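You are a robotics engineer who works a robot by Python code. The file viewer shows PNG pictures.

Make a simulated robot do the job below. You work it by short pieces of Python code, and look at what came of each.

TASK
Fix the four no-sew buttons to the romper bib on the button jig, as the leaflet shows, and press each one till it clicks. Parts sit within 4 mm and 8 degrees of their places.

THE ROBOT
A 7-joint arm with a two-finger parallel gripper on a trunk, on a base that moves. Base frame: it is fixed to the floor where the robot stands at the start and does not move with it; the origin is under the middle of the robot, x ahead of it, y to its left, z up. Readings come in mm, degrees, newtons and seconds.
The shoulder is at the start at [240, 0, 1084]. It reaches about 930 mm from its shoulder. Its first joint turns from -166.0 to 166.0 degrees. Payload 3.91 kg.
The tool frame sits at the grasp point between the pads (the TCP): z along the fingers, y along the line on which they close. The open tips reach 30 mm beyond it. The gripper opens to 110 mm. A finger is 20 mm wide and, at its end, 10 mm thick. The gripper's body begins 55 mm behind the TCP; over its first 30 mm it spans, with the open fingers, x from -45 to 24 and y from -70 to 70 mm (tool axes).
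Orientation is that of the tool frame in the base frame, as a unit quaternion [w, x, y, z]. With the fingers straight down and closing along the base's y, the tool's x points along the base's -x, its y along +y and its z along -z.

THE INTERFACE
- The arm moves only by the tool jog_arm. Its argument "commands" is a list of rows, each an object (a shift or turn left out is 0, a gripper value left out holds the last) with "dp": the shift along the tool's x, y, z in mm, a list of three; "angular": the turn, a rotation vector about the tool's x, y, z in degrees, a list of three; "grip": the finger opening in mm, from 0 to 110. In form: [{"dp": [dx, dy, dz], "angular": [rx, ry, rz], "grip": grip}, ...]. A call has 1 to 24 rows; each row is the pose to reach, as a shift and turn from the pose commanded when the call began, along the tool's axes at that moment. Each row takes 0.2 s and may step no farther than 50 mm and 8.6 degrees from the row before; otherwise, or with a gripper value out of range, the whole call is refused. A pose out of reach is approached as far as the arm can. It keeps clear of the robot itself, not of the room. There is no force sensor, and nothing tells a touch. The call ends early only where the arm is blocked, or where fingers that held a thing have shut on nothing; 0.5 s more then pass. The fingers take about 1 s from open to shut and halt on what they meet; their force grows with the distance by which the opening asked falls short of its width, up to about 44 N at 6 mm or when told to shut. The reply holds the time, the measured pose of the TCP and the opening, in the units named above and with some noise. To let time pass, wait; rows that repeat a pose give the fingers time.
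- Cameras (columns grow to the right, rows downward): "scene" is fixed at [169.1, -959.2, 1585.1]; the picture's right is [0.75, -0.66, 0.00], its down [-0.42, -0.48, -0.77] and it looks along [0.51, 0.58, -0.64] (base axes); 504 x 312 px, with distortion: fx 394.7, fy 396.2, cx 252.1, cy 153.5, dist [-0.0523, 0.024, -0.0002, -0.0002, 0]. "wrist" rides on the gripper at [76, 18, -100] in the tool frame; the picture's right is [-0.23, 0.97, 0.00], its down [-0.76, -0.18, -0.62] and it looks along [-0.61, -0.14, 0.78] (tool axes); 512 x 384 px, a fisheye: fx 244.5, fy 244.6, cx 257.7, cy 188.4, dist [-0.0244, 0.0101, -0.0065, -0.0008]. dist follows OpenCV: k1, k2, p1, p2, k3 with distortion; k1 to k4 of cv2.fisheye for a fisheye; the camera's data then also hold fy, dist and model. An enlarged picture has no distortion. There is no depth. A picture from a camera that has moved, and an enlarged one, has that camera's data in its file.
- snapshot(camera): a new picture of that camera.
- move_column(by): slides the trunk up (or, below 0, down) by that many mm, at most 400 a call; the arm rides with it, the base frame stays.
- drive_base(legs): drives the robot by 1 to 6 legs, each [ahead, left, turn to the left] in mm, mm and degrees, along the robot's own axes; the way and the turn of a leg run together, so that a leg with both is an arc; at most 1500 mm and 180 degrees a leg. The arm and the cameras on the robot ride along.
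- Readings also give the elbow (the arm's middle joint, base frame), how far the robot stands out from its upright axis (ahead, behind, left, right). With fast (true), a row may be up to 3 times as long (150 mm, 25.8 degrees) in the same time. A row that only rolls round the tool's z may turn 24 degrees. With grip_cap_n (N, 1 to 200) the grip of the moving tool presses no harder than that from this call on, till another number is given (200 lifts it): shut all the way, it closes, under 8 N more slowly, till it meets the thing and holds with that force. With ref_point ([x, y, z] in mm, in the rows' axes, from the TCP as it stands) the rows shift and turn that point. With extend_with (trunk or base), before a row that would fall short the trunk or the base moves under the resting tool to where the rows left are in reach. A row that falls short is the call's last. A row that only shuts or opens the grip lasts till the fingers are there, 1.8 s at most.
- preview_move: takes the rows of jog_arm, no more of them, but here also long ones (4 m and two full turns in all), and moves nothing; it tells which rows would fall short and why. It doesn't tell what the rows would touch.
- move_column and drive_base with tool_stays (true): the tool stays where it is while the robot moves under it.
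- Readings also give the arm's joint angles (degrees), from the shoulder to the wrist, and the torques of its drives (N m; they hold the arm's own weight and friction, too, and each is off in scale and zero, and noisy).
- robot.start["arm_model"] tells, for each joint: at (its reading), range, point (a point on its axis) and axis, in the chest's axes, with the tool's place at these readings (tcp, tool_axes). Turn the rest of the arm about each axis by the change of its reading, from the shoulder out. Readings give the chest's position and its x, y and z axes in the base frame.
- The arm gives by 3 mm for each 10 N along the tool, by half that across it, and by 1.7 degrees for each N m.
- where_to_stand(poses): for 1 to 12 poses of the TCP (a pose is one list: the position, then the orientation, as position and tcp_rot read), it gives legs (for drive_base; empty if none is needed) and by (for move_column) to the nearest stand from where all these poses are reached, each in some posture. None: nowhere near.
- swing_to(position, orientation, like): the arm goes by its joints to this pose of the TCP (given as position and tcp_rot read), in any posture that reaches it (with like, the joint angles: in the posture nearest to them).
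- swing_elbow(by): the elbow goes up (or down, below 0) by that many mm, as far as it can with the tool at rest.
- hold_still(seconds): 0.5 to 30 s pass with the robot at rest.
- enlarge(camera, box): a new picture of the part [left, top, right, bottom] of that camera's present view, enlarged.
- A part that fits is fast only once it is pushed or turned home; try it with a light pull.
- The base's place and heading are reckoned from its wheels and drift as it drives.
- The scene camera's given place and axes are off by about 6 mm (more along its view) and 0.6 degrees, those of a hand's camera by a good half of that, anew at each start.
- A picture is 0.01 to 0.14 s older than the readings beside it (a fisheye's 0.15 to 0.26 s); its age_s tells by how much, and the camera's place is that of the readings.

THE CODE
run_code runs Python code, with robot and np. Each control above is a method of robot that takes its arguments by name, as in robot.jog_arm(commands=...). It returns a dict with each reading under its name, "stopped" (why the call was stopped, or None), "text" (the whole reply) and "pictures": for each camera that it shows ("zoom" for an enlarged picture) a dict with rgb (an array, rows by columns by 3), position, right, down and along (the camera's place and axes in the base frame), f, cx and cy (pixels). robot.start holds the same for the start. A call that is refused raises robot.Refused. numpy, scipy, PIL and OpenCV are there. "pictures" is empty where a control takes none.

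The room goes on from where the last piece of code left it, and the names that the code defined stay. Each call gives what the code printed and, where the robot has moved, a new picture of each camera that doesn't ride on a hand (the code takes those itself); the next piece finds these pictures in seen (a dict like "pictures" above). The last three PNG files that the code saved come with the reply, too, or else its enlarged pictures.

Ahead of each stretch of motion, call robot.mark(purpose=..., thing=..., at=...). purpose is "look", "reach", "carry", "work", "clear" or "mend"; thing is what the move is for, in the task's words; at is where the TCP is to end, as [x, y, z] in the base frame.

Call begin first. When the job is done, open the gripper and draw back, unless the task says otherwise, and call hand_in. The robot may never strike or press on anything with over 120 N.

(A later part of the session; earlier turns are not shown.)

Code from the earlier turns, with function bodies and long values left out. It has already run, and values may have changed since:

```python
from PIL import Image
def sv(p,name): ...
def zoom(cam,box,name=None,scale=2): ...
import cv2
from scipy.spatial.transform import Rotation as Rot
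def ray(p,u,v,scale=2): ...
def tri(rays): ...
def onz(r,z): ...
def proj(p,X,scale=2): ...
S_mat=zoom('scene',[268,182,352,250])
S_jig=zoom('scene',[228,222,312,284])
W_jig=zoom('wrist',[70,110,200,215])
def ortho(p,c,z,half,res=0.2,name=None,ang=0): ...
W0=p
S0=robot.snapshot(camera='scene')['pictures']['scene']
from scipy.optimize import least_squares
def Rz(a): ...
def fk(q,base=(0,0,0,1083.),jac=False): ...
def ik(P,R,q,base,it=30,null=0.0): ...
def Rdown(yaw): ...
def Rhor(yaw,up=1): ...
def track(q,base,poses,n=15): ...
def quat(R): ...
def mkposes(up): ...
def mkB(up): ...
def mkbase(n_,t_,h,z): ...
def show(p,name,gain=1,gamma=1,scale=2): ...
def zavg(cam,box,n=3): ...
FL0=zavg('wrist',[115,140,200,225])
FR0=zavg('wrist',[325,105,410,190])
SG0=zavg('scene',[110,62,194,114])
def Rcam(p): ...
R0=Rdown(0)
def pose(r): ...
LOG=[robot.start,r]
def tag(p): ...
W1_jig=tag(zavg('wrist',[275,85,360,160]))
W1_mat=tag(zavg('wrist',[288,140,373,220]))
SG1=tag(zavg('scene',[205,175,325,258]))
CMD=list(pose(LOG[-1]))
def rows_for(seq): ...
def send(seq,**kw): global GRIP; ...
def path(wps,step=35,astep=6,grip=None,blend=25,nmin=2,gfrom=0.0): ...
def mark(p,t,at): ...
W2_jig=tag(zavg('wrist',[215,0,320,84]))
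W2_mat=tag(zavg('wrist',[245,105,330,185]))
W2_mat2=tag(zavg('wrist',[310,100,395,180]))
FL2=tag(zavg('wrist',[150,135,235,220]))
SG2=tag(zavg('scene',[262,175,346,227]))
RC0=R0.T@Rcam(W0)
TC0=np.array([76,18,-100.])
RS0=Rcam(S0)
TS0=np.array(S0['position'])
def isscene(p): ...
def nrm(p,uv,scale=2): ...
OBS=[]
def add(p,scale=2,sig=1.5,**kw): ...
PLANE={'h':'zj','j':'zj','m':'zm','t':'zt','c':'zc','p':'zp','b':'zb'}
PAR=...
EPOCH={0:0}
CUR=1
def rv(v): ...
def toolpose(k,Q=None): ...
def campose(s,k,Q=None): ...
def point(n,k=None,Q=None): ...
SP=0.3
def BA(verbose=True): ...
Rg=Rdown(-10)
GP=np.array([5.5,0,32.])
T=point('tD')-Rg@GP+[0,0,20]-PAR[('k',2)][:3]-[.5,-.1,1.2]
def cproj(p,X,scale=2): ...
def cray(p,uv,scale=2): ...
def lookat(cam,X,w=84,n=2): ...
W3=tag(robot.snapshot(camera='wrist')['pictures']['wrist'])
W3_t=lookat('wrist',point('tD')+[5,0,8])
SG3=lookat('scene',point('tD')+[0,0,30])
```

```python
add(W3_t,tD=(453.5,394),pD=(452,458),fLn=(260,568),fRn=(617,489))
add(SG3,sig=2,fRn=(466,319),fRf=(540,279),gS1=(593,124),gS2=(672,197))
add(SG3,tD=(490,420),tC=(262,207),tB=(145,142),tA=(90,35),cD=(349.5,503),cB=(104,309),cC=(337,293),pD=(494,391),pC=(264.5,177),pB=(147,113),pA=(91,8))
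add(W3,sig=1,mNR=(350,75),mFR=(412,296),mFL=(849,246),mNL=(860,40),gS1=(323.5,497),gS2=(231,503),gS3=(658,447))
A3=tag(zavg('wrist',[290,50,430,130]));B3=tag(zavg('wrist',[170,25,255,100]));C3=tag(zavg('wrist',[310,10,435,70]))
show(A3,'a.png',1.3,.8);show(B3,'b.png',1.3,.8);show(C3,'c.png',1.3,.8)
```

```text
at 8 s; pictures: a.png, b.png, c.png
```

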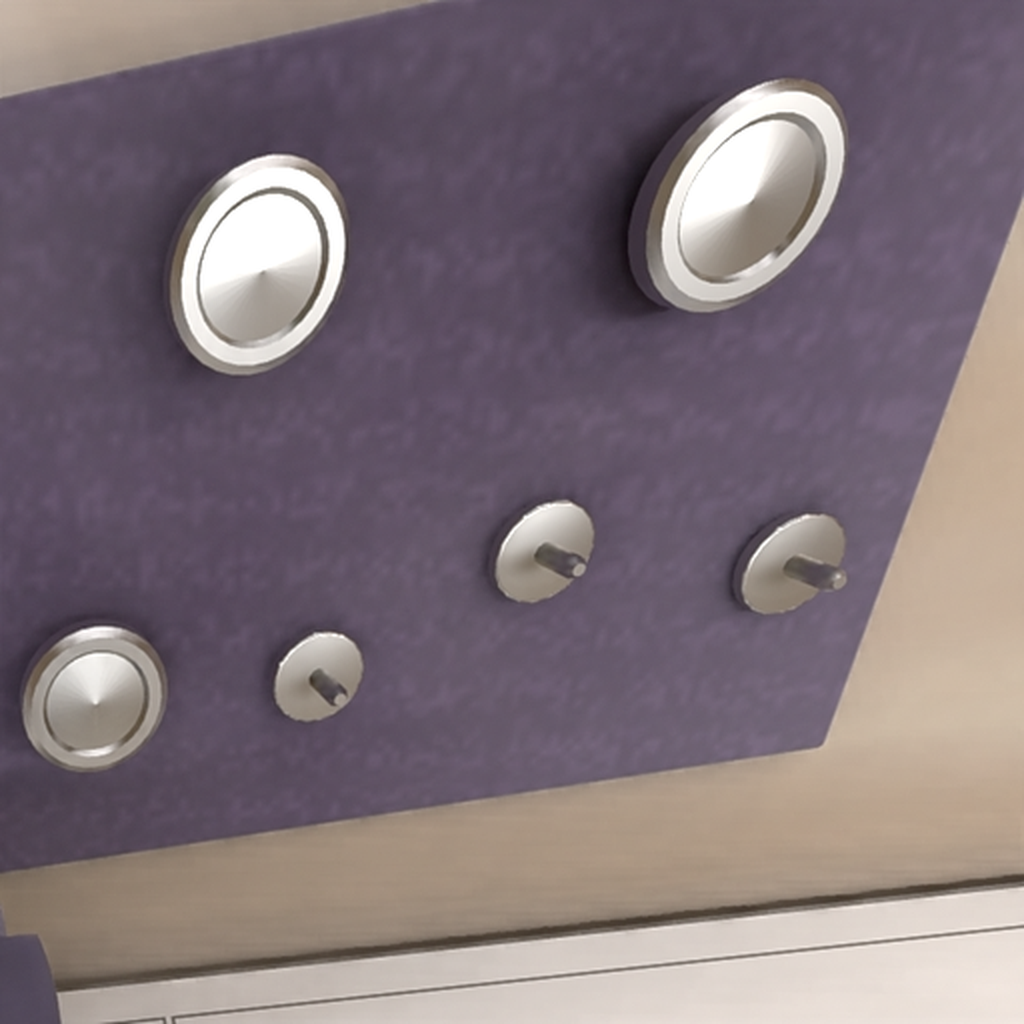

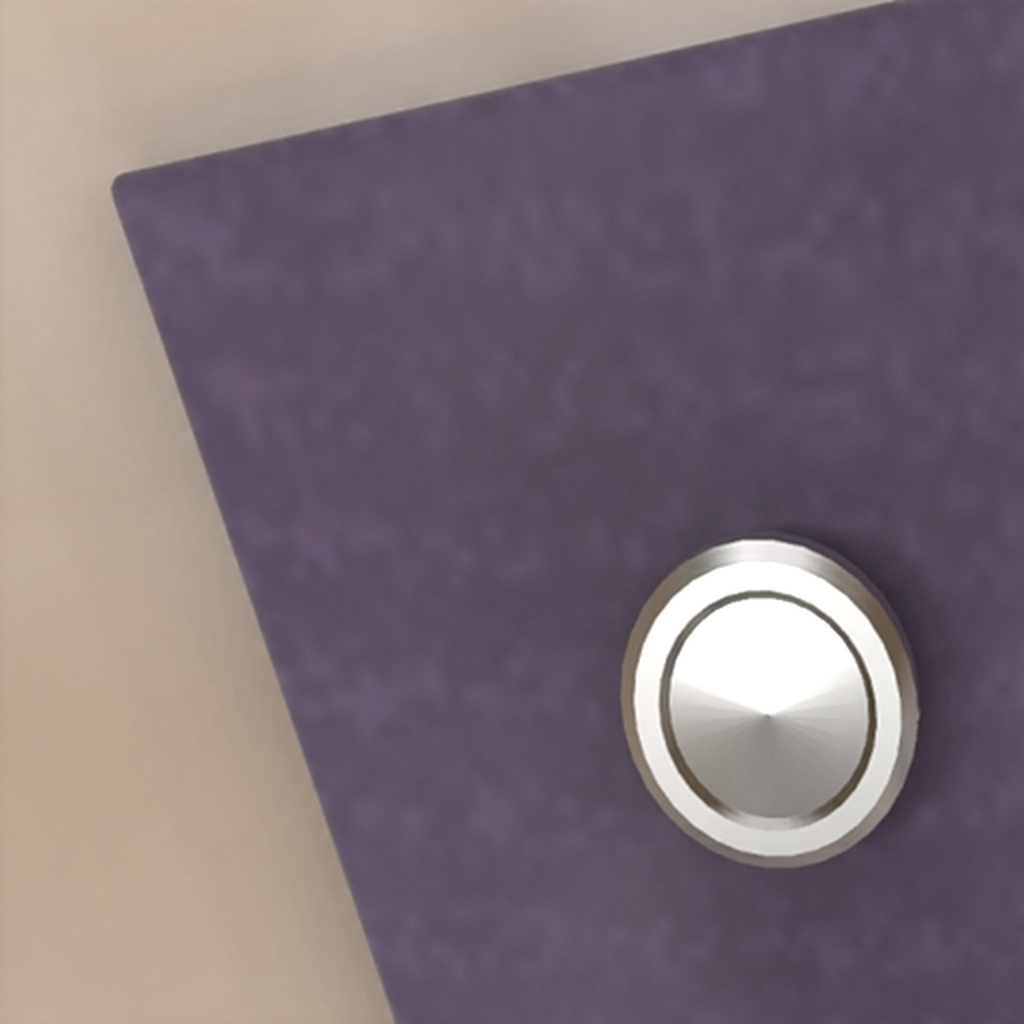

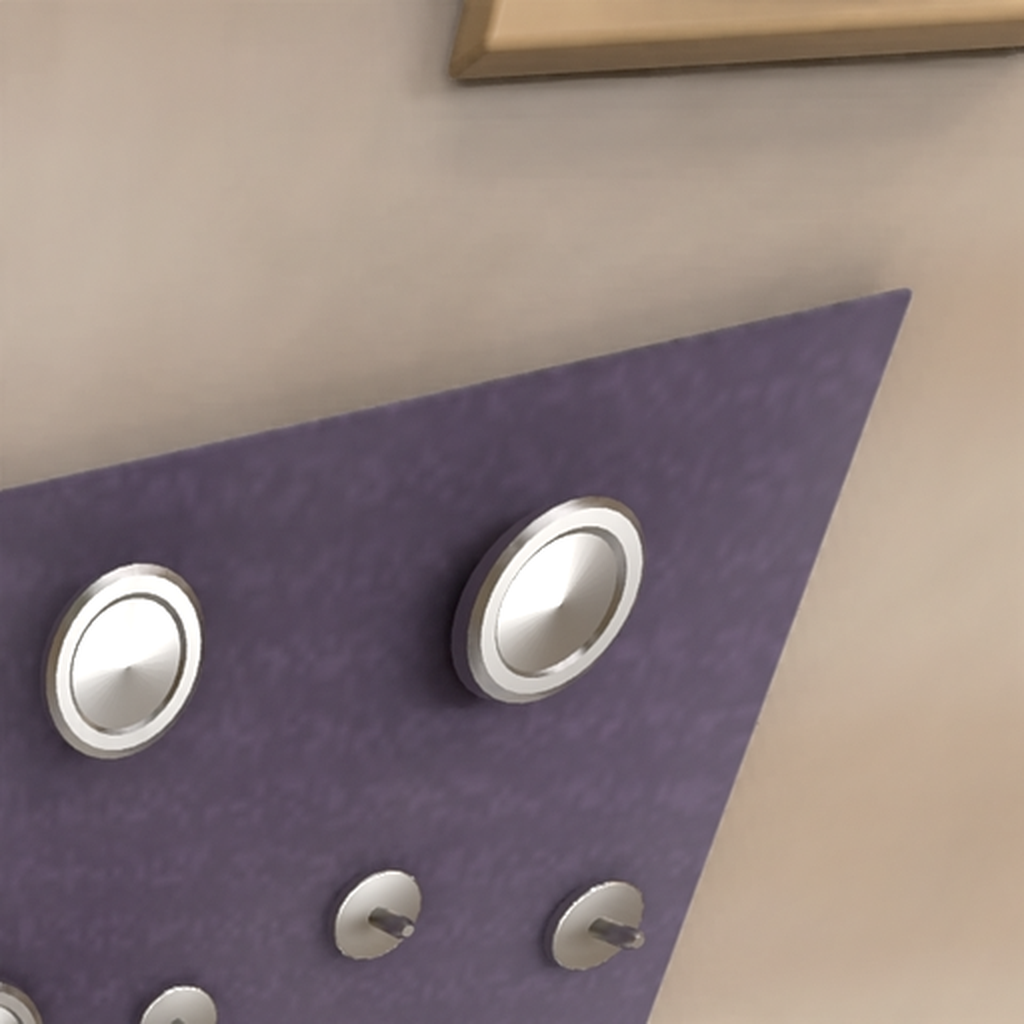

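```python
OBS[:]=[o for o in OBS if not(o['k']==3 and o['n'][0]=='m')]
add(A3,cB=(263,272),cA=(752,203),cC=(96,703),pC=(340,699),pB=(578,569),pA=(839,579),tC=(319,677),tB=(545,552),tA=(794,564),mFL=(823,745))
add(B3,cD=(768,716),mNR=(108,177));add(C3,mNL=(913,287),cA=(559,606),cB=(129,668))
SP=0.7;BA()
def intool(X,k=None):
    P,R=toolpose(len(LOG)-1 if k is None else k); return R.T@(X-P)
print(intool(point('tD')),intool(point('pD')))
for a,b,z in [((355,392),(551,392),PAR['zt'][0]-.5),((431,410),(475,410),PAR['zt'][0]+2)]: print(np.linalg.norm(onz(cray(W3_t,a),z)-onz(cray(W3_t,b),z)))
print('cap',np.linalg.norm(onz(cray(B3,(620,690)),PAR['zc'][0]-1)-onz(cray(B3,(919,715)),PAR['zc'][0]-1)))
print('seat',np.linalg.norm(onz(cray(W2_jig,(251,334)),PAR['zj'][0])-onz(cray(W2_jig,(376,334)),PAR['zj'][0])))
```

```text
rms 0.6168706634870086 worst [('fRn', np.True_, 3, [-2.2, -1.1]), ('fRn', np.True_, 0, [-2.3, 0.2]), ('mFR', np.True_, None, [0.9, -2.0]), ('fLf', np.False_, 2, [-0.1, 2.0]), ('fRf', np.False_, 0, [-0.3, -1.9])]
he [-2.61 -0.91 -8.12 -0.17 -0.02  0.  ] +- [0.44 0.23 0.35 0.07 0.13 0.06]
sc [-0.31 -1.95 -3.65  0.16  0.61 -0.49] +- [2.01 1.82 2.24 0.09 0.13 0.08]
ff [ 0.34 -0.04] +- [0.22 0.28]
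fin [9.74 0.96] +- [0.05 0.06]
zj [868.95] +- [0.88]
zm [853.36] +- [0.97]
zt [856.45] +- [1.]
zc [862.44] +- [0.95]
zp [865.38] +- [0.99]
zb [849.59] +- [1.03]
gS1 [ 23.17 -25.5  -64.19] +- [0.33 0.23 0.29]
gS2 [ 23.37 -46.16 -64.08] +- [0.33 0.27 0.28]
gS3 [ 23.13  25.17 -64.05] +- [0.8  0.24 0.71]
hFL [ 570.68 -569.29] +- [0.72 0.5 ]
hNL [ 521.86 -565.92] +- [0.68 0.5 ]
hNR [ 511.12 -604.37] +- [0.67 0.48]
hFR [ 554.61 -626.92] +- [0.71 0.47]
jNL [ 511.01 -531.94] +- [0.7  0.57]
jNR [ 484.23 -627.72] +- [0.67 0.48]
jFR [ 564.56 -650.26] +- [0.72 0.48]
jFL [ 591.41 -554.44] +- [0.75 0.52]
bNR [ 484.21 -627.77] +- [0.73 0.51]
('k', 0) [-1.75 -6.99 -0.11  0.    0.02 -0.29] +- [0.92 1.29 0.38 0.06 0.06 0.1 ]
('k', 1) [ 0.96 -0.4   0.63 -0.06  0.03 -0.03] +- [0.69 0.52 0.62 0.05 0.05 0.04]
('k', 2) [ 0.35  0.44 -1.94 -0.01 -0.08 -0.05] +- [0.56 0.44 0.53 0.05 0.06 0.04]
mNR [ 623.21 -648.01] +- [0.77 0.49]
mFR [ 709.55 -668.7 ] +- [0.96 0.54]
mFL [ 751.92 -491.16] +- [1.06 0.69]
mNL [ 665.58 -470.46] +- [0.84 0.69]
tA [ 722.14 -498.72] +- [0.94 0.65]
tB [ 708.18 -527.98] +- [0.9  0.59]
tC [ 712.79 -556.87] +- [0.91 0.56]
tD [ 703.52 -625.06] +- [0.88 0.5 ]
cA [ 678.41 -509.29] +- [0.84 0.6 ]
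cB [ 664.33 -557.3 ] +- [0.81 0.52]
cC [ 701.99 -586.11] +- [0.9  0.52]
cD [ 663.19 -623.38] +- [0.81 0.48]
pA [ 721.81 -498.87] +- [0.93 0.64]
pB [ 708.05 -528.12] +- [0.89 0.58]
pC [ 712.66 -556.91] +- [0.91 0.55]
pD [ 703.6  -625.12] +- [0.87 0.5 ]
('k', 3) [-1.83  0.03  1.18  0.08  0.01  0.06] +- [0.78 0.49 0.78 0.06 0.06 0.05]
[ 7.68  0.26 52.62] [ 7.58  0.19 43.69]
11.956011799311366
2.6536257481204784
cap 19.17138224717954
seat 13.663762584733936
at 8 s; pictures: none, as the robot has not moved
```

```python
Wn=tag(robot.snapshot(camera='wrist')['pictures']['wrist'])
g=lambda p:cv2.cvtColor(np.asarray(p['rgb'],'f4'),cv2.COLOR_RGB2GRAY)
print(cv2.phaseCorrelate(g(W3)[10:120,170:430],g(Wn)[10:120,170:430]),W3['age_s'],Wn['age_s'],pose(LOG[3])[1].T@(W3['position']-pose(LOG[3])[0]))
for L in LOG[1:]: print(fk(L['joint angles'],(-73.5,-431,-.2,1083))[0]-pose(L)[0],L['chest position'],L['robot x, y, heading'])
P,R=toolpose(3); d=point('tD')-(P+R@np.array([5.5,0,32.2]));print(d)
r=send(path([(CMD[0]+d*[1,1,.5],CMD[1]),(CMD[0]+d,CMD[1])],step=8))
W4_t=lookat('wrist',point('tD')+[-3,12,0]);show(W4_t,'a.png',1.5,.8)
SG4=lookat('scene',point('tD')+[0,0,20]);show(SG4,'b.png',1.8,.8)
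A4=tag(zavg('wrist',[200,10,440,150]));show(A4,'c.png',1.2,.8)
```

```text
((-0.00033881417908787625, -0.005029899586595832), 0.9912956466203855) 0.242 0.242 [ 75.2   18.98 -99.55]
[-1.02  1.03 -0.68] [67.1, -432.3, 1082.9] [-73.9, -429.1, -0.2]
[-1.93  1.7  -1.13] [68.9, -432.6, 1083.4] [-74.0, -429.4, -0.2]
[-1.34  1.46 -0.54] [69.0, -432.6, 1083.4] [-74.0, -429.4, -0.2]
[ -2.07   0.57 -20.42]
#4 t=9.4 pos [ 709.1 -624.6  886.3] err [-0.34  0.93 -0.12] rot err [-0.24 -0.09  0.13] grip 17.9 stopped None 
   q [-23.7, 93.0, 91.9, 86.0, 86.8, 88.1, 127.4] tau [0.13, 18.44, -9.26, -1.12, 0.02, -0.02, -0.01] trunk [-599.0, 84.0]
at 9 s; pictures: scene, a.png, b.png, c.png
```

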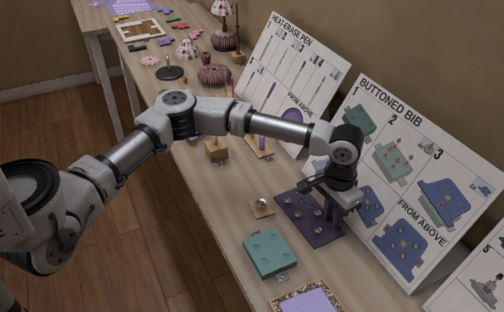

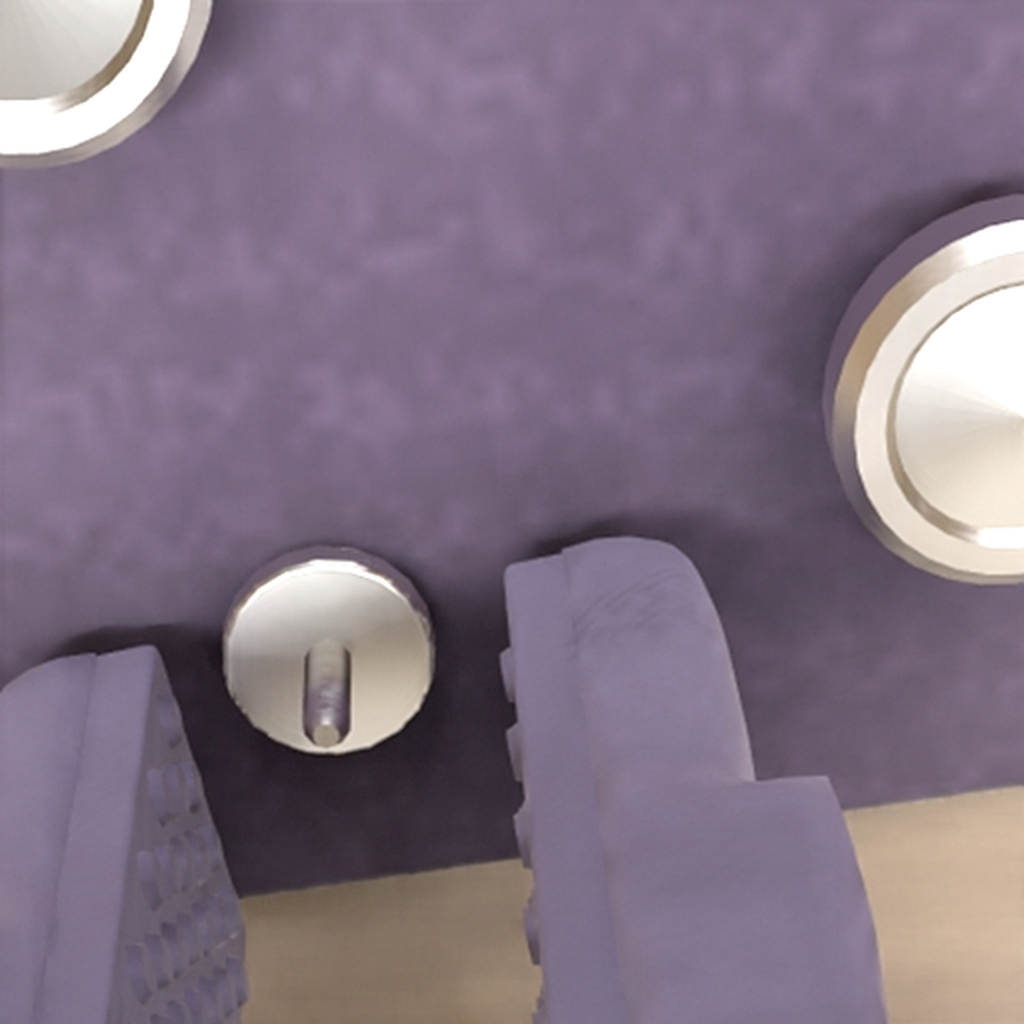

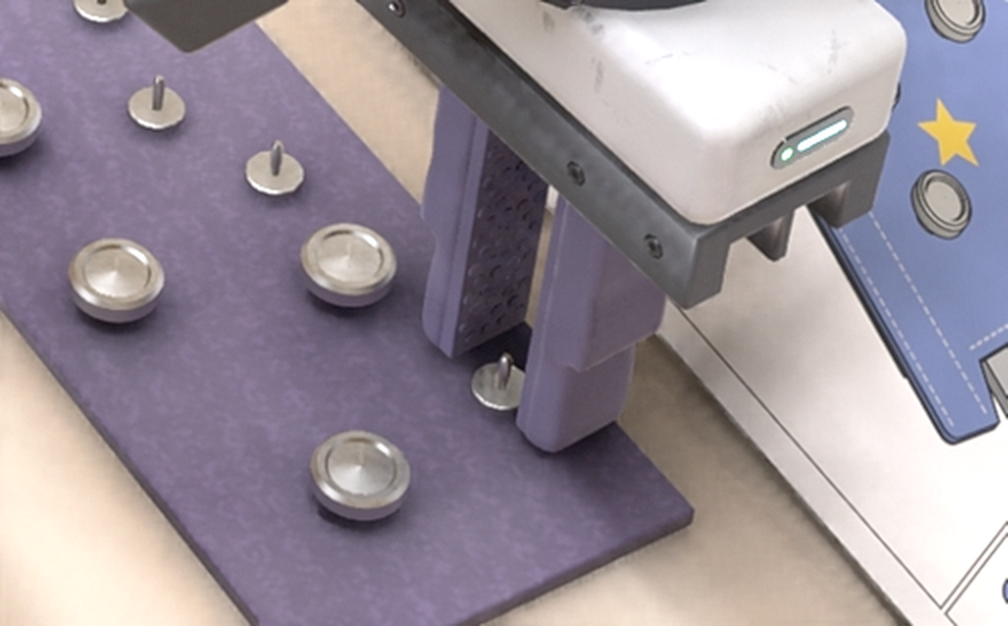

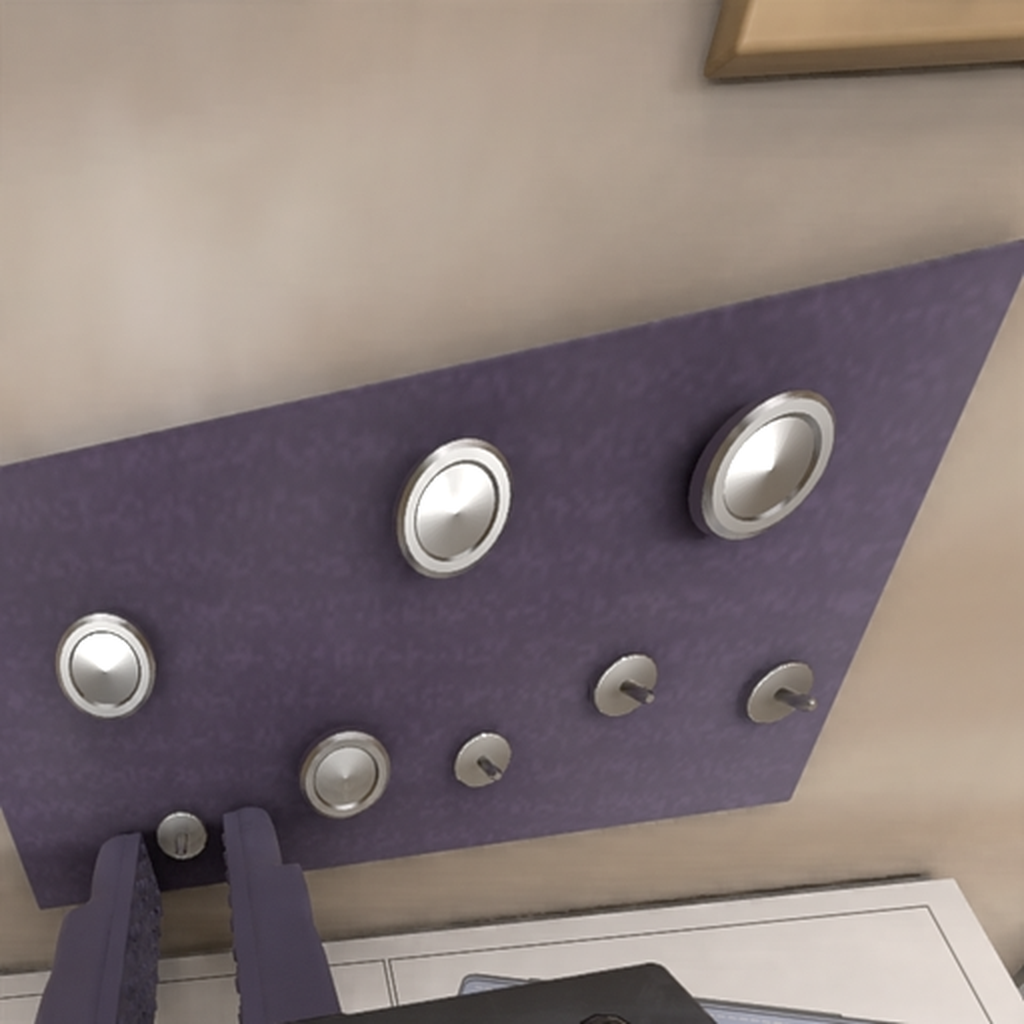

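```python
add(W4_t,tD=(328.5,660),pD=(326.5,734),fLn=(156,644),fRn=(503,566))
add(SG4,sig=2,fRn=(453,360),gS1=(576,173),gS2=(654,245),gS3=(396,6))
add(A4,sig=1.2,cD=(104,671),cB=(456,513),cA=(769,469),cC=(346,777.5),tC=(483,761),tB=(626,686),tA=(782,693),pC=(497,777),pB=(649,697),pA=(811,706),mFL=(790,800),mFR=(39,909))
BA();print(intool(point('tD')),intool(point('pD')))
for k in range(2,5): print(k,toolpose(k)[0]-LOG[k]['cmd'][0],toolpose(k)[0]-fk(LOG[k]['joint angles'],(-73.5,-431,-.2,1083))[0])
```

```text
rms 0.6363917678482545 worst [('fRn', np.True_, 3, [-2.2, -0.7]), ('fRn', np.True_, 0, [-2.1, 0.3]), ('fRf', np.False_, 0, [-0.3, -2.0]), ('mFR', np.True_, None, [0.7, -1.9]), ('fRn', np.True_, 4, [0.1, -2.0])]
he [-2.78 -1.01 -8.13 -0.2   0.03 -0.  ] +- [0.38 0.21 0.3  0.07 0.11 0.06]
sc [ 0.16 -1.72 -3.69  0.17  0.66 -0.49] +- [1.89 1.76 2.12 0.09 0.11 0.08]
ff [ 0.34 -0.01] +- [0.2  0.27]
fin [9.74 0.94] +- [0.05 0.05]
zj [869.04] +- [0.65]
zm [853.32] +- [0.67]
zt [856.44] +- [0.69]
zc [862.45] +- [0.66]
zp [865.18] +- [0.68]
zb [849.72] +- [0.83]
gS1 [ 23.18 -25.46 -64.22] +- [0.3  0.2  0.26]
gS2 [ 23.33 -46.09 -64.1 ] +- [0.29 0.23 0.26]
gS3 [ 23.41  25.03 -64.33] +- [0.58 0.21 0.54]
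hFL [ 570.24 -569.12] +- [0.53 0.43]
hNL [ 521.48 -565.74] +- [0.51 0.44]
hNR [ 510.75 -604.17] +- [0.5  0.42]
hFR [ 554.19 -626.7 ] +- [0.52 0.42]
jNL [ 510.65 -531.79] +- [0.54 0.49]
jNR [ 483.88 -627.49] +- [0.51 0.43]
jFR [ 564.12 -650.01] +- [0.52 0.43]
jFL [ 590.94 -554.3 ] +- [0.54 0.44]
bNR [ 483.84 -627.53] +- [0.57 0.46]
('k', 0) [-1.84 -7.3  -0.1   0.    0.02 -0.3 ] +- [0.89 1.15 0.37 0.06 0.06 0.09]
('k', 1) [ 0.96 -0.27  0.55 -0.06  0.04 -0.03] +- [0.67 0.5  0.6  0.05 0.05 0.04]
('k', 2) [ 0.06  0.58 -2.1  -0.02 -0.06 -0.05] +- [0.45 0.39 0.41 0.05 0.05 0.04]
mNR [ 622.7  -647.74] +- [0.54 0.42]
mFR [ 708.9 -668.4] +- [0.67 0.47]
mFL [ 751.33 -491.1 ] +- [0.75 0.58]
mNL [ 665.07 -470.34] +- [0.6  0.57]
tA [ 721.57 -498.59] +- [0.66 0.54]
tB [ 707.61 -527.87] +- [0.63 0.49]
tC [ 712.2  -556.73] +- [0.64 0.47]
tD [ 702.93 -624.82] +- [0.61 0.42]
cA [ 677.82 -509.23] +- [0.59 0.5 ]
cB [ 663.77 -557.15] +- [0.56 0.44]
cC [ 701.37 -585.9 ] +- [0.63 0.44]
cD [ 662.61 -623.16] +- [0.56 0.41]
pA [ 721.38 -498.75] +- [0.66 0.53]
pB [ 707.52 -527.96] +- [0.63 0.49]
pC [ 712.2  -556.77] +- [0.64 0.46]
pD [ 703.   -624.86] +- [0.6  0.42]
('k', 3) [-2.38  0.23  0.97  0.08  0.02  0.05] +- [0.53 0.41 0.51 0.06 0.06 0.05]
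('k', 4) [ 0.38 -0.46  0.19  0.   -0.03  0.03] +- [0.55 0.42 0.51 0.05 0.06 0.05]
[ 6.58 -0.77 30.04] [ 6.48 -0.83 21.3 ]
2 [ 0.56  0.48 -0.9 ] [ 1.99 -1.12 -0.97]
3 [-1.1  -0.17  2.02] [-1.04 -1.23  1.51]
4 [0.03 0.47 0.07] [ 1.2  -0.7  -0.52]
at 9 s; pictures: none, as the robot has not moved
```

```python
from scipy.ndimage import map_coordinates,gaussian_filter,gaussian_filter1d
def vproj(p,X,c,R):
    v=(X-c)@R; s=1+PAR['ff'][int(isscene(p))]/100
    return np.stack([v[...,0]/v[...,2]*s*p['f']+p['cx'],v[...,1]/v[...,2]*s*p['f']+p['cy']],-1)
def hidden(X,k,m=2.5,extra=None):
    P,R=toolpose(k); c=TC0+PAR['he'][:3]; d=(X-P)@R-c; g=LOG[k]['grip_width']/2
    boxes=[((-10,g,-60),(10,g+10,30)),((-10,-g-10,-60),(10,-g,30)),((-11,g,-60),(11,g+16,8)),((-11,-g-16,-60),(11,-g,8)),((-300,-75,-120),(24,75,-55))]+(extra or [])
    h=np.zeros(len(X),bool)
    for lo,hi in boxes:
        t1=(np.array(lo)-m-c)/d;t2=(np.array(hi)+m-c)/d
        a=np.minimum(t1,t2).max(1);b=np.maximum(t1,t2).min(1); h|=(a<b)&(a<1.02)&(b>0)
    return h
def poly_samples(names,zbot,c,step=2.5):
    V=[point(n) for n in names]; ctr=np.mean(V,0);X=[];N=[]
    for a,b in zip(V,V[1:]+V[:1]):
        L=np.linalg.norm(b-a);e=(b-a)/L;n=np.array([e[1],-e[0],0]); n*=np.sign(n@(a-ctr))
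        if n@(c-a)>2: continue
        for s in np.arange(4,L-4,step): X.append(a+e*s);N.append(n)
    return np.array(X),np.array(N)
def circ_samples(C,r,n=48):
    a=np.arange(n)*2*np.pi/n;N=np.stack([np.cos(a),np.sin(a),0*a],1);return C+r*N,N
def edges(p,X,N,w,chan,thr,extra=None,usehid=True):
    """points where chan falls fastest along N; returns the index kept and pixel places"""
    c,R=campose(isscene(p),p.get('k')); s=np.linspace(-w,w,81); uv=vproj(p,X[:,None]+s[None,:,None]*N[:,None],c,R)
    H,W=p['rgb'].shape[:2]; ok=(uv.min((1,2))>2)&(uv[...,0].max(1)<W-3)&(uv[...,1].max(1)<H-3)&((X-c)@R[:,2]>0)
    if usehid and not isscene(p): ok&=~hidden(X,p['k'],w+.5,extra)
    I=gaussian_filter(np.asarray(p['rgb'],float)@np.array(chan,float),.7); pr=map_coordinates(I,[uv[...,1],uv[...,0]],order=3,mode='nearest')
    gr=-np.gradient(pr,s,axis=1); j=gr.argmax(1); i=np.arange(len(X)); ok&=(j>1)&(j<79)&(gr[i,j]>thr)
    return np.where(ok)[0],uv[i,j][ok]
def model_mat(c): return [poly_samples(['mNR','mFR','mFL','mNL'],850,c)+((-1/3,-1/3,-1/3),15)]
SEATR=6.85
def model_jig(c): return [poly_samples(['jNR','jFR','jFL','jNL'],850,c)+((-1,1,0),12)]+[circ_samples(point(h),SEATR,24)+((0,-1,0),12,) for h in ('hFL','hFR','hNL','hNR')]
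def locate(model,pics=None,extra=None,ws=(4,1.5,.7),boxes=([130,0,300,170],[260,0,430,170])):
    k=len(LOG)-1 if pics is None else pics[0]['k']
    pics=pics or [tag(zavg('wrist',list(b),1)) for b in boxes]; key=('k',k); PAR.setdefault(key,np.zeros(6)); e0=PAR[key].copy()*0
    for w in ws:
        D=[]
        for p in pics:
            for X,N,ch,thr in model(campose(False,k)[0])[:(1 if w>2 else None)]:
                i,uv=edges(p,X,N,w,ch,thr,extra)
                if len(i): D.append((p,X[i],N[i],uv))
        def res(e):
            c,R=campose(False,k,{**PAR,key:e});out=[]
            for p,X,N,uv in D:
                a=vproj(p,X,c,R);t=vproj(p,X+np.cross(N,[0,0,.5]),c,R)-a;t/=np.linalg.norm(t,axis=1)[:,None]
                out.append(((uv-a)[:,0]*t[:,1]-(uv-a)[:,1]*t[:,0])/.6)
            return np.concatenate(out+[(e-e0)/np.array([3,3,3,.04,.04,.06])])
        s=least_squares(res,PAR[key],loss='cauchy'); PAR[key]=s.x
    sd=np.sqrt(np.diag(np.linalg.inv(s.jac.T@s.jac)))
    print('  located',toolpose(k)[0],'vs cmd',toolpose(k)[0]-LOG[k]['cmd'][0],'corr',s.x,'n',len(s.fun)-6,'mad %.2f'%(.6*np.median(abs(s.fun))),'sd',sd[:3])
    return pics
keep={k:PAR[('k',k)].copy() for k in (2,3,4)};print(keep)
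locate(model_mat);locate(model_mat,[A3,B3,C3,W3_t]);locate(model_jig,[W2_jig]);locate(model_mat,[W2_mat,W2_mat2])
for k in keep: PAR[('k',k)]=keep[k]
def blank(): Image.new('RGB',(8,8)).save('z.png')
blank()
```

```text
{2: array([ 0.06,  0.58, -2.1 , -0.02, -0.06, -0.05]), 3: array([-2.38,  0.23,  0.97,  0.08,  0.02,  0.05]), 4: array([ 0.38, -0.46,  0.19,  0.  , -0.03,  0.03])}
  located [ 709.7  -625.44  885.82] vs cmd [ 0.26  0.09 -0.61] corr [ 0.6  -0.84 -0.48  0.27  0.02  0.1 ] n 195 mad 0.25 sd [0.05 0.14 0.13]
  located [ 710.39 -627.09  907.92] vs cmd [-1.12 -0.99  1.07] corr [-2.41 -0.59  0.02  0.57  0.02  0.02] n 197 mad 0.24 sd [0.05 0.09 0.07]
  located [ 590.79 -624.47 1018.25] vs cmd [ 0.79  0.53 -1.75] corr [ 0.29  0.63 -2.95  0.02 -0.03 -0.02] n 225 mad 0.36 sd [0.23 0.16 0.12]
  located [ 590.04 -624.45 1017.93] vs cmd [ 0.04  0.55 -2.07] corr [-0.46  0.65 -3.27  0.01 -0.34 -0.04] n 105 mad 0.08 sd [0.37 0.18 0.21]
at 9 s; pictures: z.png
```

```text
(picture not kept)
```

```python
def model_mat(c): return [poly_samples(['mNR','mFR','mFL','mNL'],850,c)+((0,-1,1),8)]
def edgeoff(pics,model):
    for p in pics:
        c,R=campose(isscene(p),p.get('k'))
        X,N,ch,thr=model(c)[0]; i,uv=edges(p,X,N,1.5,ch,thr)
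        d=np.array([(onz(cray(p,u,1),x[2])-x)@n for u,x,n in zip(uv,X[i],N[i])]); a=np.degrees(np.arctan2(N[i,1],N[i,0])).round()
        print(p.get('k'),[(int(b),int((a==b).sum()),float(np.median(d[a==b]).round(2)),float(d[a==b].std().round(2))) for b in np.unique(a)])
P4=[tag(zavg('wrist',list(b),1)) for b in ([130,0,300,170],[260,0,430,170])]
edgeoff(P4+[A4,A3,B3,C3,W3_t,W2_mat,W2_mat2,W1_mat],model_mat);edgeoff([W2_jig,W1_jig,S_jig],model_jig)
show(P4[0],'a.png',1.3,.8)
```

```text
4 [(-103, 33, 0.0, 0.06), (-13, 8, 0.24, 0.07), (167, 31, 0.23, 0.03)]
4 [(-13, 42, 0.26, 0.07), (76, 29, 0.23, 0.09), (167, 48, 0.19, 0.05)]
4 [(-103, 7, -0.04, 0.04), (-13, 42, 0.19, 0.06), (76, 32, 0.19, 0.1), (167, 63, 0.23, 0.05)]
3 [(-13, 45, 0.34, 0.03), (76, 22, 0.15, 0.03), (167, 14, 0.11, 0.02)]
3 [(-103, 19, 0.0, 0.03), (167, 14, 0.04, 0.02)]
3 [(76, 30, 0.15, 0.03), (167, 38, 0.15, 0.03)]
3 [(-13, 11, 0.45, 0.03)]
2 [(-103, 33, 0.22, 0.03), (-13, 27, 0.19, 0.03)]
2 [(-13, 10, 0.02, 0.04), (76, 33, 0.15, 0.08)]
1 []
2 [(-106, 30, 0.22, 0.03), (-16, 37, 0.15, 0.02), (74, 31, -0.04, 0.06), (164, 29, 0.23, 0.02)]
1 [(-16, 35, 0.26, 0.05), (74, 4, 0.21, 0.02)]
None [(-16, 37, 0.11, 0.03), (74, 31, 0.08, 0.09)]
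at 9 s; pictures: a.png
```

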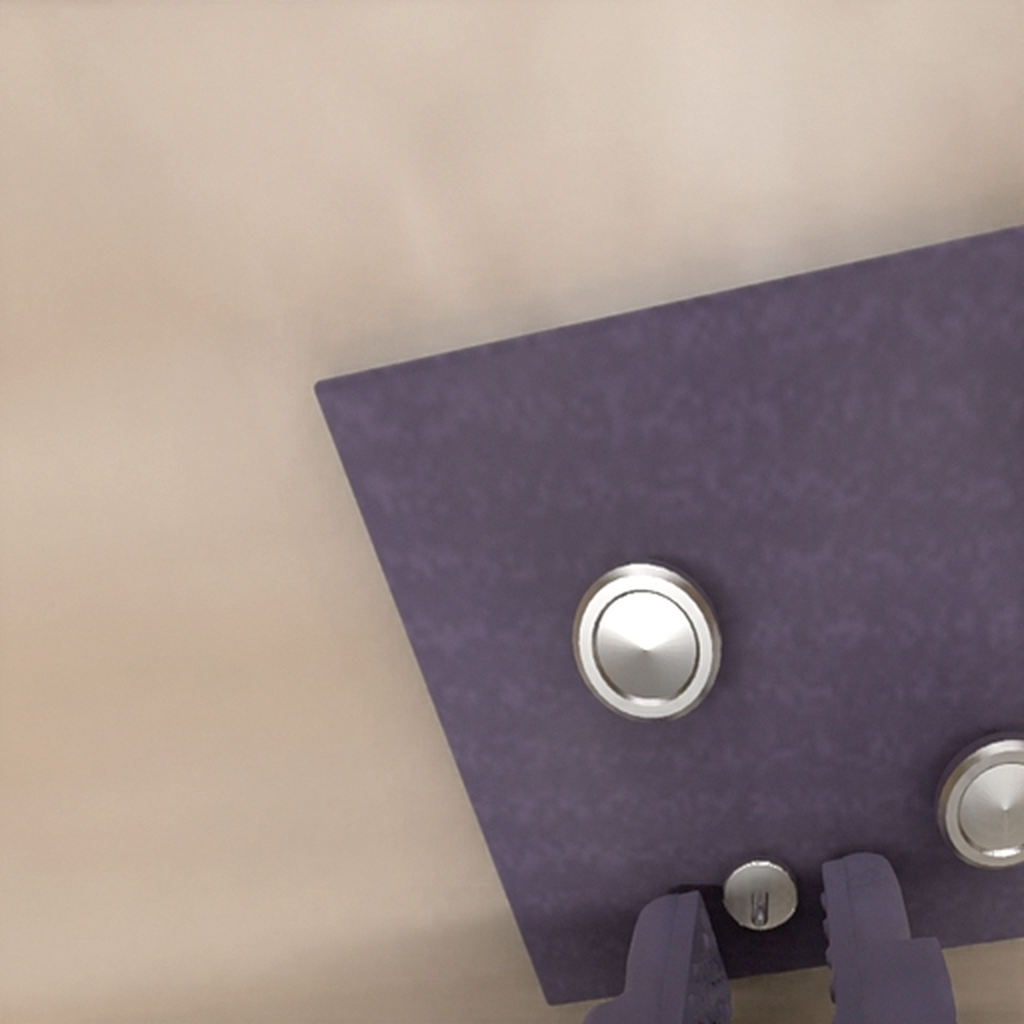

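```python
def model_mat(c):
    X,N=poly_samples(['mNR','mFR','mFL','mNL'],850,c); a=np.degrees(np.arctan2(N[:,1],N[:,0]))
    off=np.select([abs(a+103)<9,abs(a+13)<9],[0.03,0.27],0.18); return [(X+N*off[:,None],N,(0,-1,1),8)]
def model_jig(c):
    X,N=poly_samples(['jNR','jFR','jFL','jNL'],850,c); return [(X+.16*N,N,(-1,1,0),12)]
locate(model_mat,P4);PAR[('k',4)]=keep[4]
def hold(s=.5):
    r=robot.hold_still(seconds=s); r['cmd']=(CMD[0].copy(),CMD[1].copy());LOG.append(r);P,R=pose(r)
    print('#%d t=%.1f'%(len(LOG)-1,r['clock']),'pos',P,'err',P-CMD[0],'rot err',Rot.from_matrix(R@CMD[1].T).as_rotvec(degrees=True),'grip',r['grip_width'],'\n   q',r['joint angles'],'tau',r['joint torques'])
hold();locate(model_mat);print(intool(point('tD')));blank()
```

```text
located [ 709.48 -625.08  886.49] vs cmd [0.04 0.44 0.07] corr [ 0.38 -0.48  0.19  0.   -0.08  0.06] n 192 mad 0.11 sd [0.06 0.06 0.06]
#5 t=9.9 pos [ 709.2 -624.8  886. ] err [-0.24  0.73 -0.42] rot err [-0.24 -0.09  0.13] grip 17.9 
   q [-23.7, 93.0, 91.9, 85.9, 86.8, 88.1, 127.4] tau [-0.37, 19.22, -9.66, -0.89, -0.08, 0.07, -0.03]
  located [ 709.54 -625.12  884.81] vs cmd [ 0.1   0.41 -1.61] corr [ 0.34 -0.32 -1.19 -0.01 -0.05  0.04] n 190 mad 0.11 sd [0.07 0.06 0.07]
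[ 6.66 -0.72 28.35]
at 10 s; pictures: scene, z.png
```

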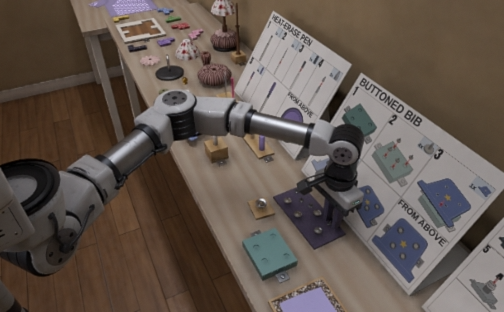

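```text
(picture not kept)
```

```python
W5_t=lookat('wrist',point('tD')+[-3,12,0]);show(W5_t,'a.png',1.5,.8)
SG5=lookat('scene',point('tD')+[0,0,20]);show(SG5,'b.png',1.8,.8)
A5=tag(zavg('wrist',[200,10,440,150]));show(A5,'c.png',1.2,.8)
print([ (p['k'],p['age_s']) for p in (W1_jig,SG1,W2_jig,SG2,W3_t,SG3,A3,W4_t,SG4,A4,W5_t,SG5)])
```

```text
[(1, 0.236), (1, 0.105), (2, 0.233), (2, 0.102), (3, 0.242), (3, 0.111), (3, 0.242), (4, 0.254), (4, 0.122), (4, 0.254), (5, 0.262), (5, 0.13)]
at 10 s; pictures: a.png, b.png, c.png
```

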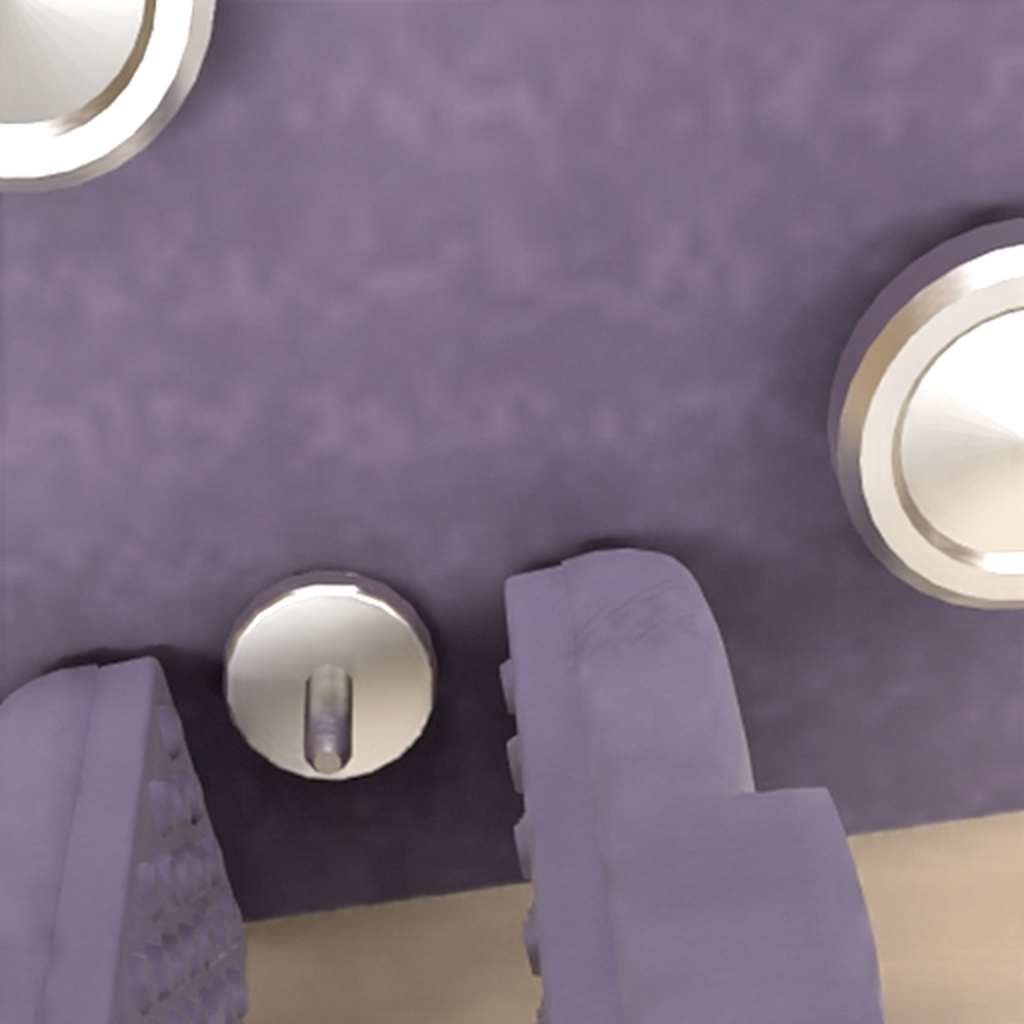

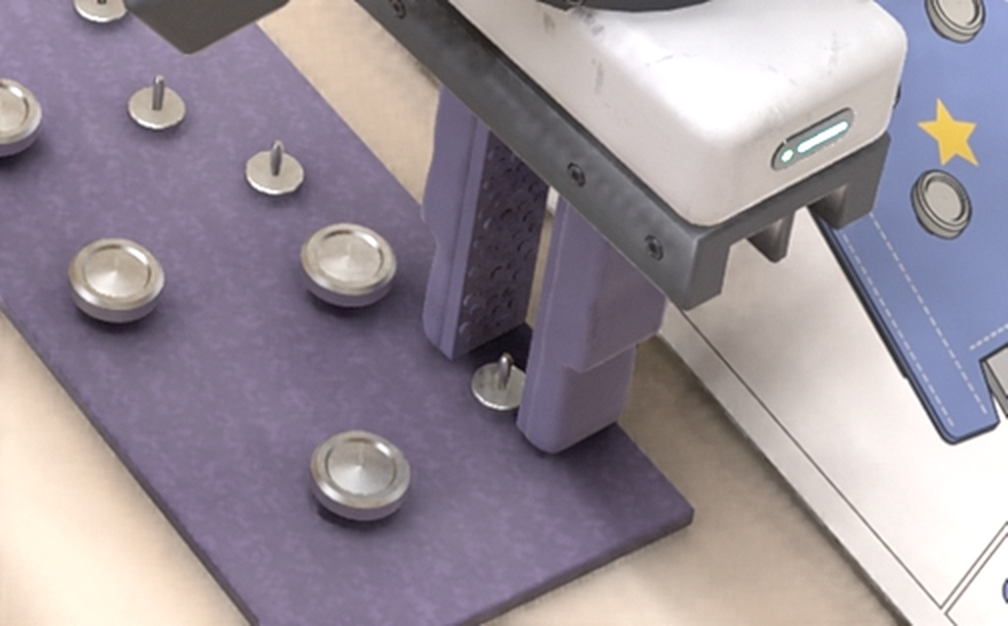

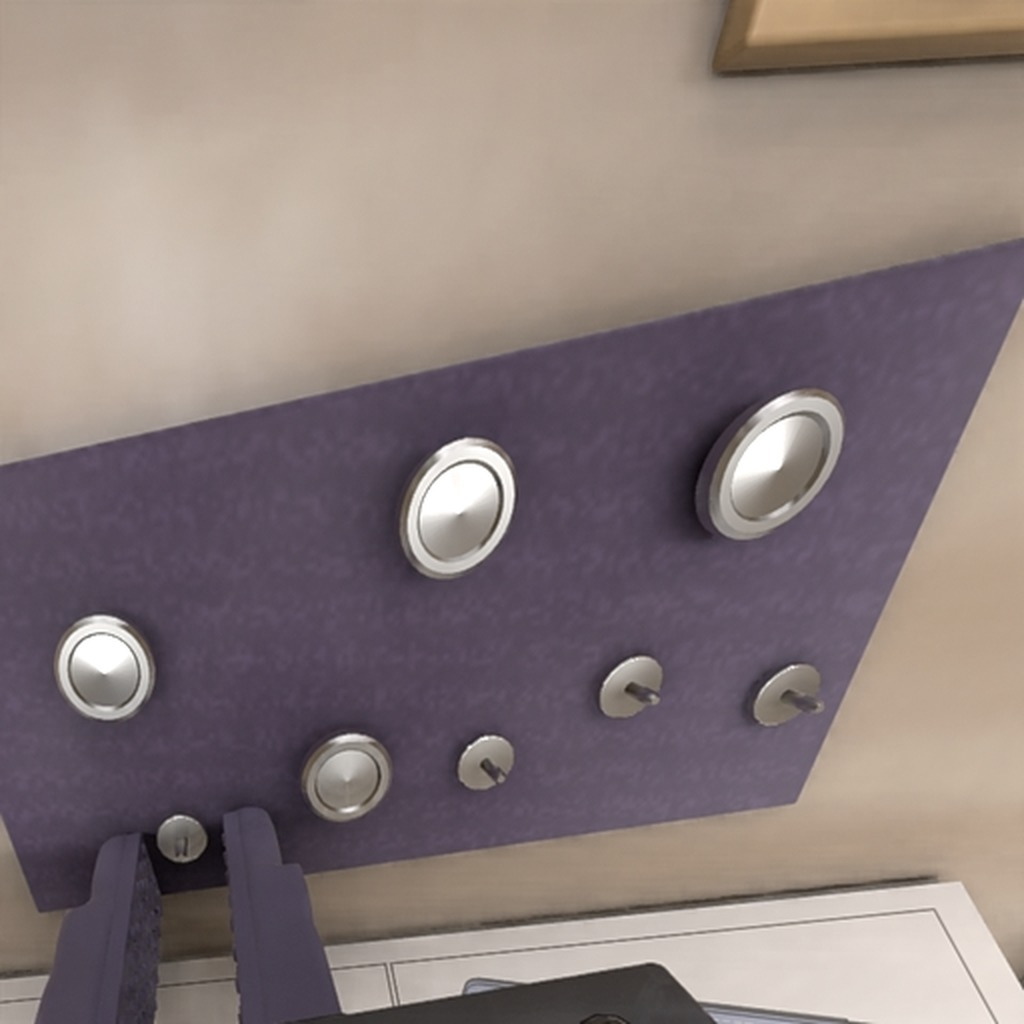

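```python
add(W5_t,tD=(330.5,685),pD=(328,760),fLn=(157,656),fRn=(504,578))
add(SG5,sig=1.5,fRn=(453.5,361.5),gS1=(576,174.5),gS2=(654,246.5),gS3=(396.5,7),pD=(506.5,355),cD=(360,468),cC=(349,257),cB=(116,273))
add(A5,sig=1.2,cD=(103.5,673),cB=(461,513),cA=(778,469),cC=(348,780.5),tC=(486.5,763.5),tB=(632,688),tA=(789,695.5),pC=(501,779),pB=(655,699),pA=(819,708),mFL=(797,803),mFR=(38,912))
for o in OBS:
    if o['s'] and o['k'] in (1,2,3,4): o['k']=o['k']+.5
def toolpose(k,Q=None):
    Q=Q or PAR; P,R=pose(LOG[int(k)]); e=Q.get(('k',k),np.zeros(6)); return P+e[:3],rv(e[3:])@R
def point(n,k=None,Q=None):
    Q=Q or PAR
    if n[0]=='f':
        P,R=toolpose(k,Q); return P+R@np.array([Q['fin'][0]*(1 if n[2]=='n' else -1),(LOG[int(k)]['grip_width']/2+Q['fin'][1])*(1 if n[1]=='R' else -1),30])
    if n[0]=='g': P,R=toolpose(k,Q); return P+R@Q[n]
    return np.r_[Q[n],Q[PLANE[n[0]]]] if len(Q[n])==2 else Q[n]
SPK={1:1.,2:3.,3:4.,4:3.,1.5:.6,2.5:1.,3.5:1.,4.5:.7}
def BA(verbose=True):
    for o in OBS:
        if o['k'] is not None: PAR.setdefault(('k',o['k']),np.zeros(6))
        if o['n'][0] not in 'fg' and o['n'] not in PAR:
            c,R=campose(o['s'],o['k']); PAR[o['n']]=onz((c,R@o['d']),PAR[PLANE[o['n'][0]]][0])[:2] if o['n'][0] in PLANE else onz((c,R@o['d']),875)
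    used={o['k'] for o in OBS}
    keys=[k for k in PAR if not isinstance(k,tuple) or k[1] in used];ix=np.cumsum([0]+[len(PAR[k]) for k in keys])
    def un(x): return {k:x[ix[i]:ix[i+1]] for i,k in enumerate(keys)}
    def res(x):
        Q=un(x);out=[];cc={}
        for o in OBS:
            key=(o['s'],None if o['s'] else o['k'])
            if key not in cc: cc[key]=campose(o['s'],o['k'],Q)
            c,R=cc[key]; v=R.T@(point(o['n'],o['k'],Q)-c)
            out.append((v[:2]/v[2]*(1+Q['ff'][int(o['s'])]/100)-o['d'][:2]/o['d'][2])/o['sig'])
        out+=[Q['he']/np.array([4,4,4,.5,.5,.5]),Q['sc']/np.array([10,10,10,1,1,1]),Q['ff']/0.3,(Q['fin']-[9.8,.4])/.5]
        for k in keys:
            if isinstance(k,tuple): sp=SPK.get(k[1],.4);out.append(Q[k]/(np.array([sp,sp,sp,.06,.06,.06]) if EPOCH.get(k[1],CUR)==CUR else np.array([8,8,.4,.07,.07,.6])))
        return np.concatenate(out)
    s=least_squares(res,np.concatenate([PAR[k] for k in keys]),loss='soft_l1',f_scale=2,max_nfev=40); PAR.update(un(s.x))
    sd=un(np.sqrt(np.diag(np.linalg.pinv(s.jac.T@s.jac))))
    e=s.fun[:2*len(OBS)].reshape(-1,2); print('rms %.2f'%np.sqrt((e**2).mean()),'worst',[(OBS[i]['n'],int(OBS[i]['s']),OBS[i]['k'],e[i].round(1).tolist()) for i in np.argsort(-np.linalg.norm(e,axis=1))[:5]])
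    for k in keys:
        if verbose and (isinstance(k,tuple) or k in('he','sc','ff','fin') or k[0] in 'zh'): print(k,PAR[k],'+-',sd[k])
BA();print(intool(point('tD')),intool(point('pD')))
print(np.linalg.norm(point('hFL')-point('hFR')),np.linalg.norm(point('hNL')-point('hNR')),np.linalg.norm(point('jNL')-point('jNR')))
edgeoff([A5],model_mat)
```

```text
rms 0.55 worst [('fRn', 1, 0, [-2.1, 0.4]), ('mFR', 1, None, [0.8, -2.0]), ('fRf', 0, 0, [-0.1, -2.1]), ('fLf', 0, 2, [0.0, 1.9]), ('mNR', 0, 2, [0.6, -1.8])]
he [-3.04 -1.07 -7.39 -0.18 -0.05 -0.  ] +- [0.34 0.2  0.28 0.07 0.09 0.05]
sc [-2.02 -1.86 -4.22  0.2   0.53 -0.5 ] +- [1.65 1.72 2.03 0.08 0.09 0.07]
ff [-0.11 -0.03] +- [0.2  0.27]
fin [9.73 0.92] +- [0.05 0.04]
zj [869.3] +- [0.53]
zm [854.03] +- [0.52]
zt [857.13] +- [0.54]
zc [863.08] +- [0.5]
zp [865.82] +- [0.52]
zb [849.99] +- [0.72]
hFL [ 570.06 -568.88] +- [0.38 0.37]
hNL [ 521.26 -565.56] +- [0.38 0.38]
hNR [ 510.51 -604.03] +- [0.38 0.37]
hFR [ 553.96 -626.56] +- [0.37 0.36]
('k', 0) [-2.37 -6.32  0.   -0.    0.02 -0.25] +- [0.82 1.13 0.37 0.06 0.06 0.1 ]
('k', 1) [ 0.56 -0.55 -0.16 -0.   -0.03 -0.03] +- [0.65 0.55 0.7  0.05 0.06 0.04]
('k', 2) [-0.15  0.58 -1.45  0.05 -0.03 -0.05] +- [0.4  0.38 0.4  0.06 0.06 0.04]
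('k', 3) [-2.8   0.63  2.46 -0.02  0.    0.01] +- [0.35 0.33 0.38 0.05 0.06 0.04]
('k', 4) [ 0.05 -0.14  1.53 -0.01  0.01  0.02] +- [0.35 0.33 0.39 0.06 0.06 0.05]
('k', 5) [ 0.03 -0.07  0.   -0.02  0.04  0.04] +- [0.34 0.32 0.35 0.05 0.06 0.05]
('k', 1.5) [ 0.38  0.19  0.35  0.   -0.   -0.  ] +- [0.53 0.52 0.57 0.06 0.06 0.06]
('k', 2.5) [-1.37  0.33 -0.76  0.   -0.01 -0.  ] +- [0.7  0.58 0.84 0.06 0.06 0.06]
('k', 3.5) [-0.87  0.68 -0.41  0.01 -0.01  0.  ] +- [0.7  0.51 0.8  0.06 0.06 0.06]
('k', 4.5) [ 0.21 -0.24  0.09 -0.01  0.01  0.01] +- [0.5  0.42 0.56 0.06 0.06 0.06]
[ 6.34 -0.73 28.86] [ 6.27 -0.79 20.17]
59.878128323696565 39.94567200302387 99.44425638316112
5 [(-103, 7, 0.04, 0.04), (-13, 42, -0.11, 0.05), (77, 30, -0.19, 0.08), (167, 61, -0.04, 0.04)]
at 10 s; pictures: none, as the robot has not moved
```

```python
def model_mat(c):
    X,N=poly_samples(['mNR','mFR','mFL','mNL'],850,c); a=np.degrees(np.arctan2(N[:,1],N[:,0]))
    off=np.select([abs(a+103)<9,abs(a-77)<9],[0.07,0.02],0.15); return [(X+N*off[:,None],N,(0,-1,1),8)]
GP=np.array([5.8,0,31.6])
P,R=toolpose(5); d=point('tD')-(P+R@GP);print(d)
T=CMD[0]+d
r=send([(CMD[0]+.6*d,CMD[1],None),(T,CMD[1],None),(T,CMD[1],0)],grip_cap_n=16)
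hold();locate(model_mat);print(intool(point('tD')))
Wt=lookat('wrist',point('tD'));show(Wt,'a.png',1.5,.8)
```

```text
[-0.66 -0.61  2.74]
#6 t=11.5 pos [ 709.6 -627.3  889. ] err [ 0.82 -1.16 -0.16] rot err [-0.24 -0.09  0.13] grip 1.4 stopped None 
   q [-23.6, 93.2, 91.8, 86.0, 86.6, 88.3, 127.3] tau [-0.3, 19.0, -9.64, -0.77, -0.09, 0.08, -0.03] trunk [-599.0, 84.0]
#7 t=12.0 pos [ 709.5 -627.4  889.1] err [ 0.72 -1.26 -0.06] rot err [-0.24 -0.09  0.13] grip 1.3 
   q [-23.6, 93.2, 91.8, 86.0, 86.6, 88.3, 127.3] tau [-0.35, 19.01, -9.61, -0.9, -0.06, 0.05, -0.03]
  located [ 708.39 -625.67  888.44] vs cmd [-0.4   0.47 -0.72] corr [-1.11  1.73 -0.66  0.02 -0.01  0.  ] n 200 mad 0.11 sd [0.03 0.07 0.07]
[ 5.67  0.19 31.3 ]
at 12 s; pictures: scene, a.png
```

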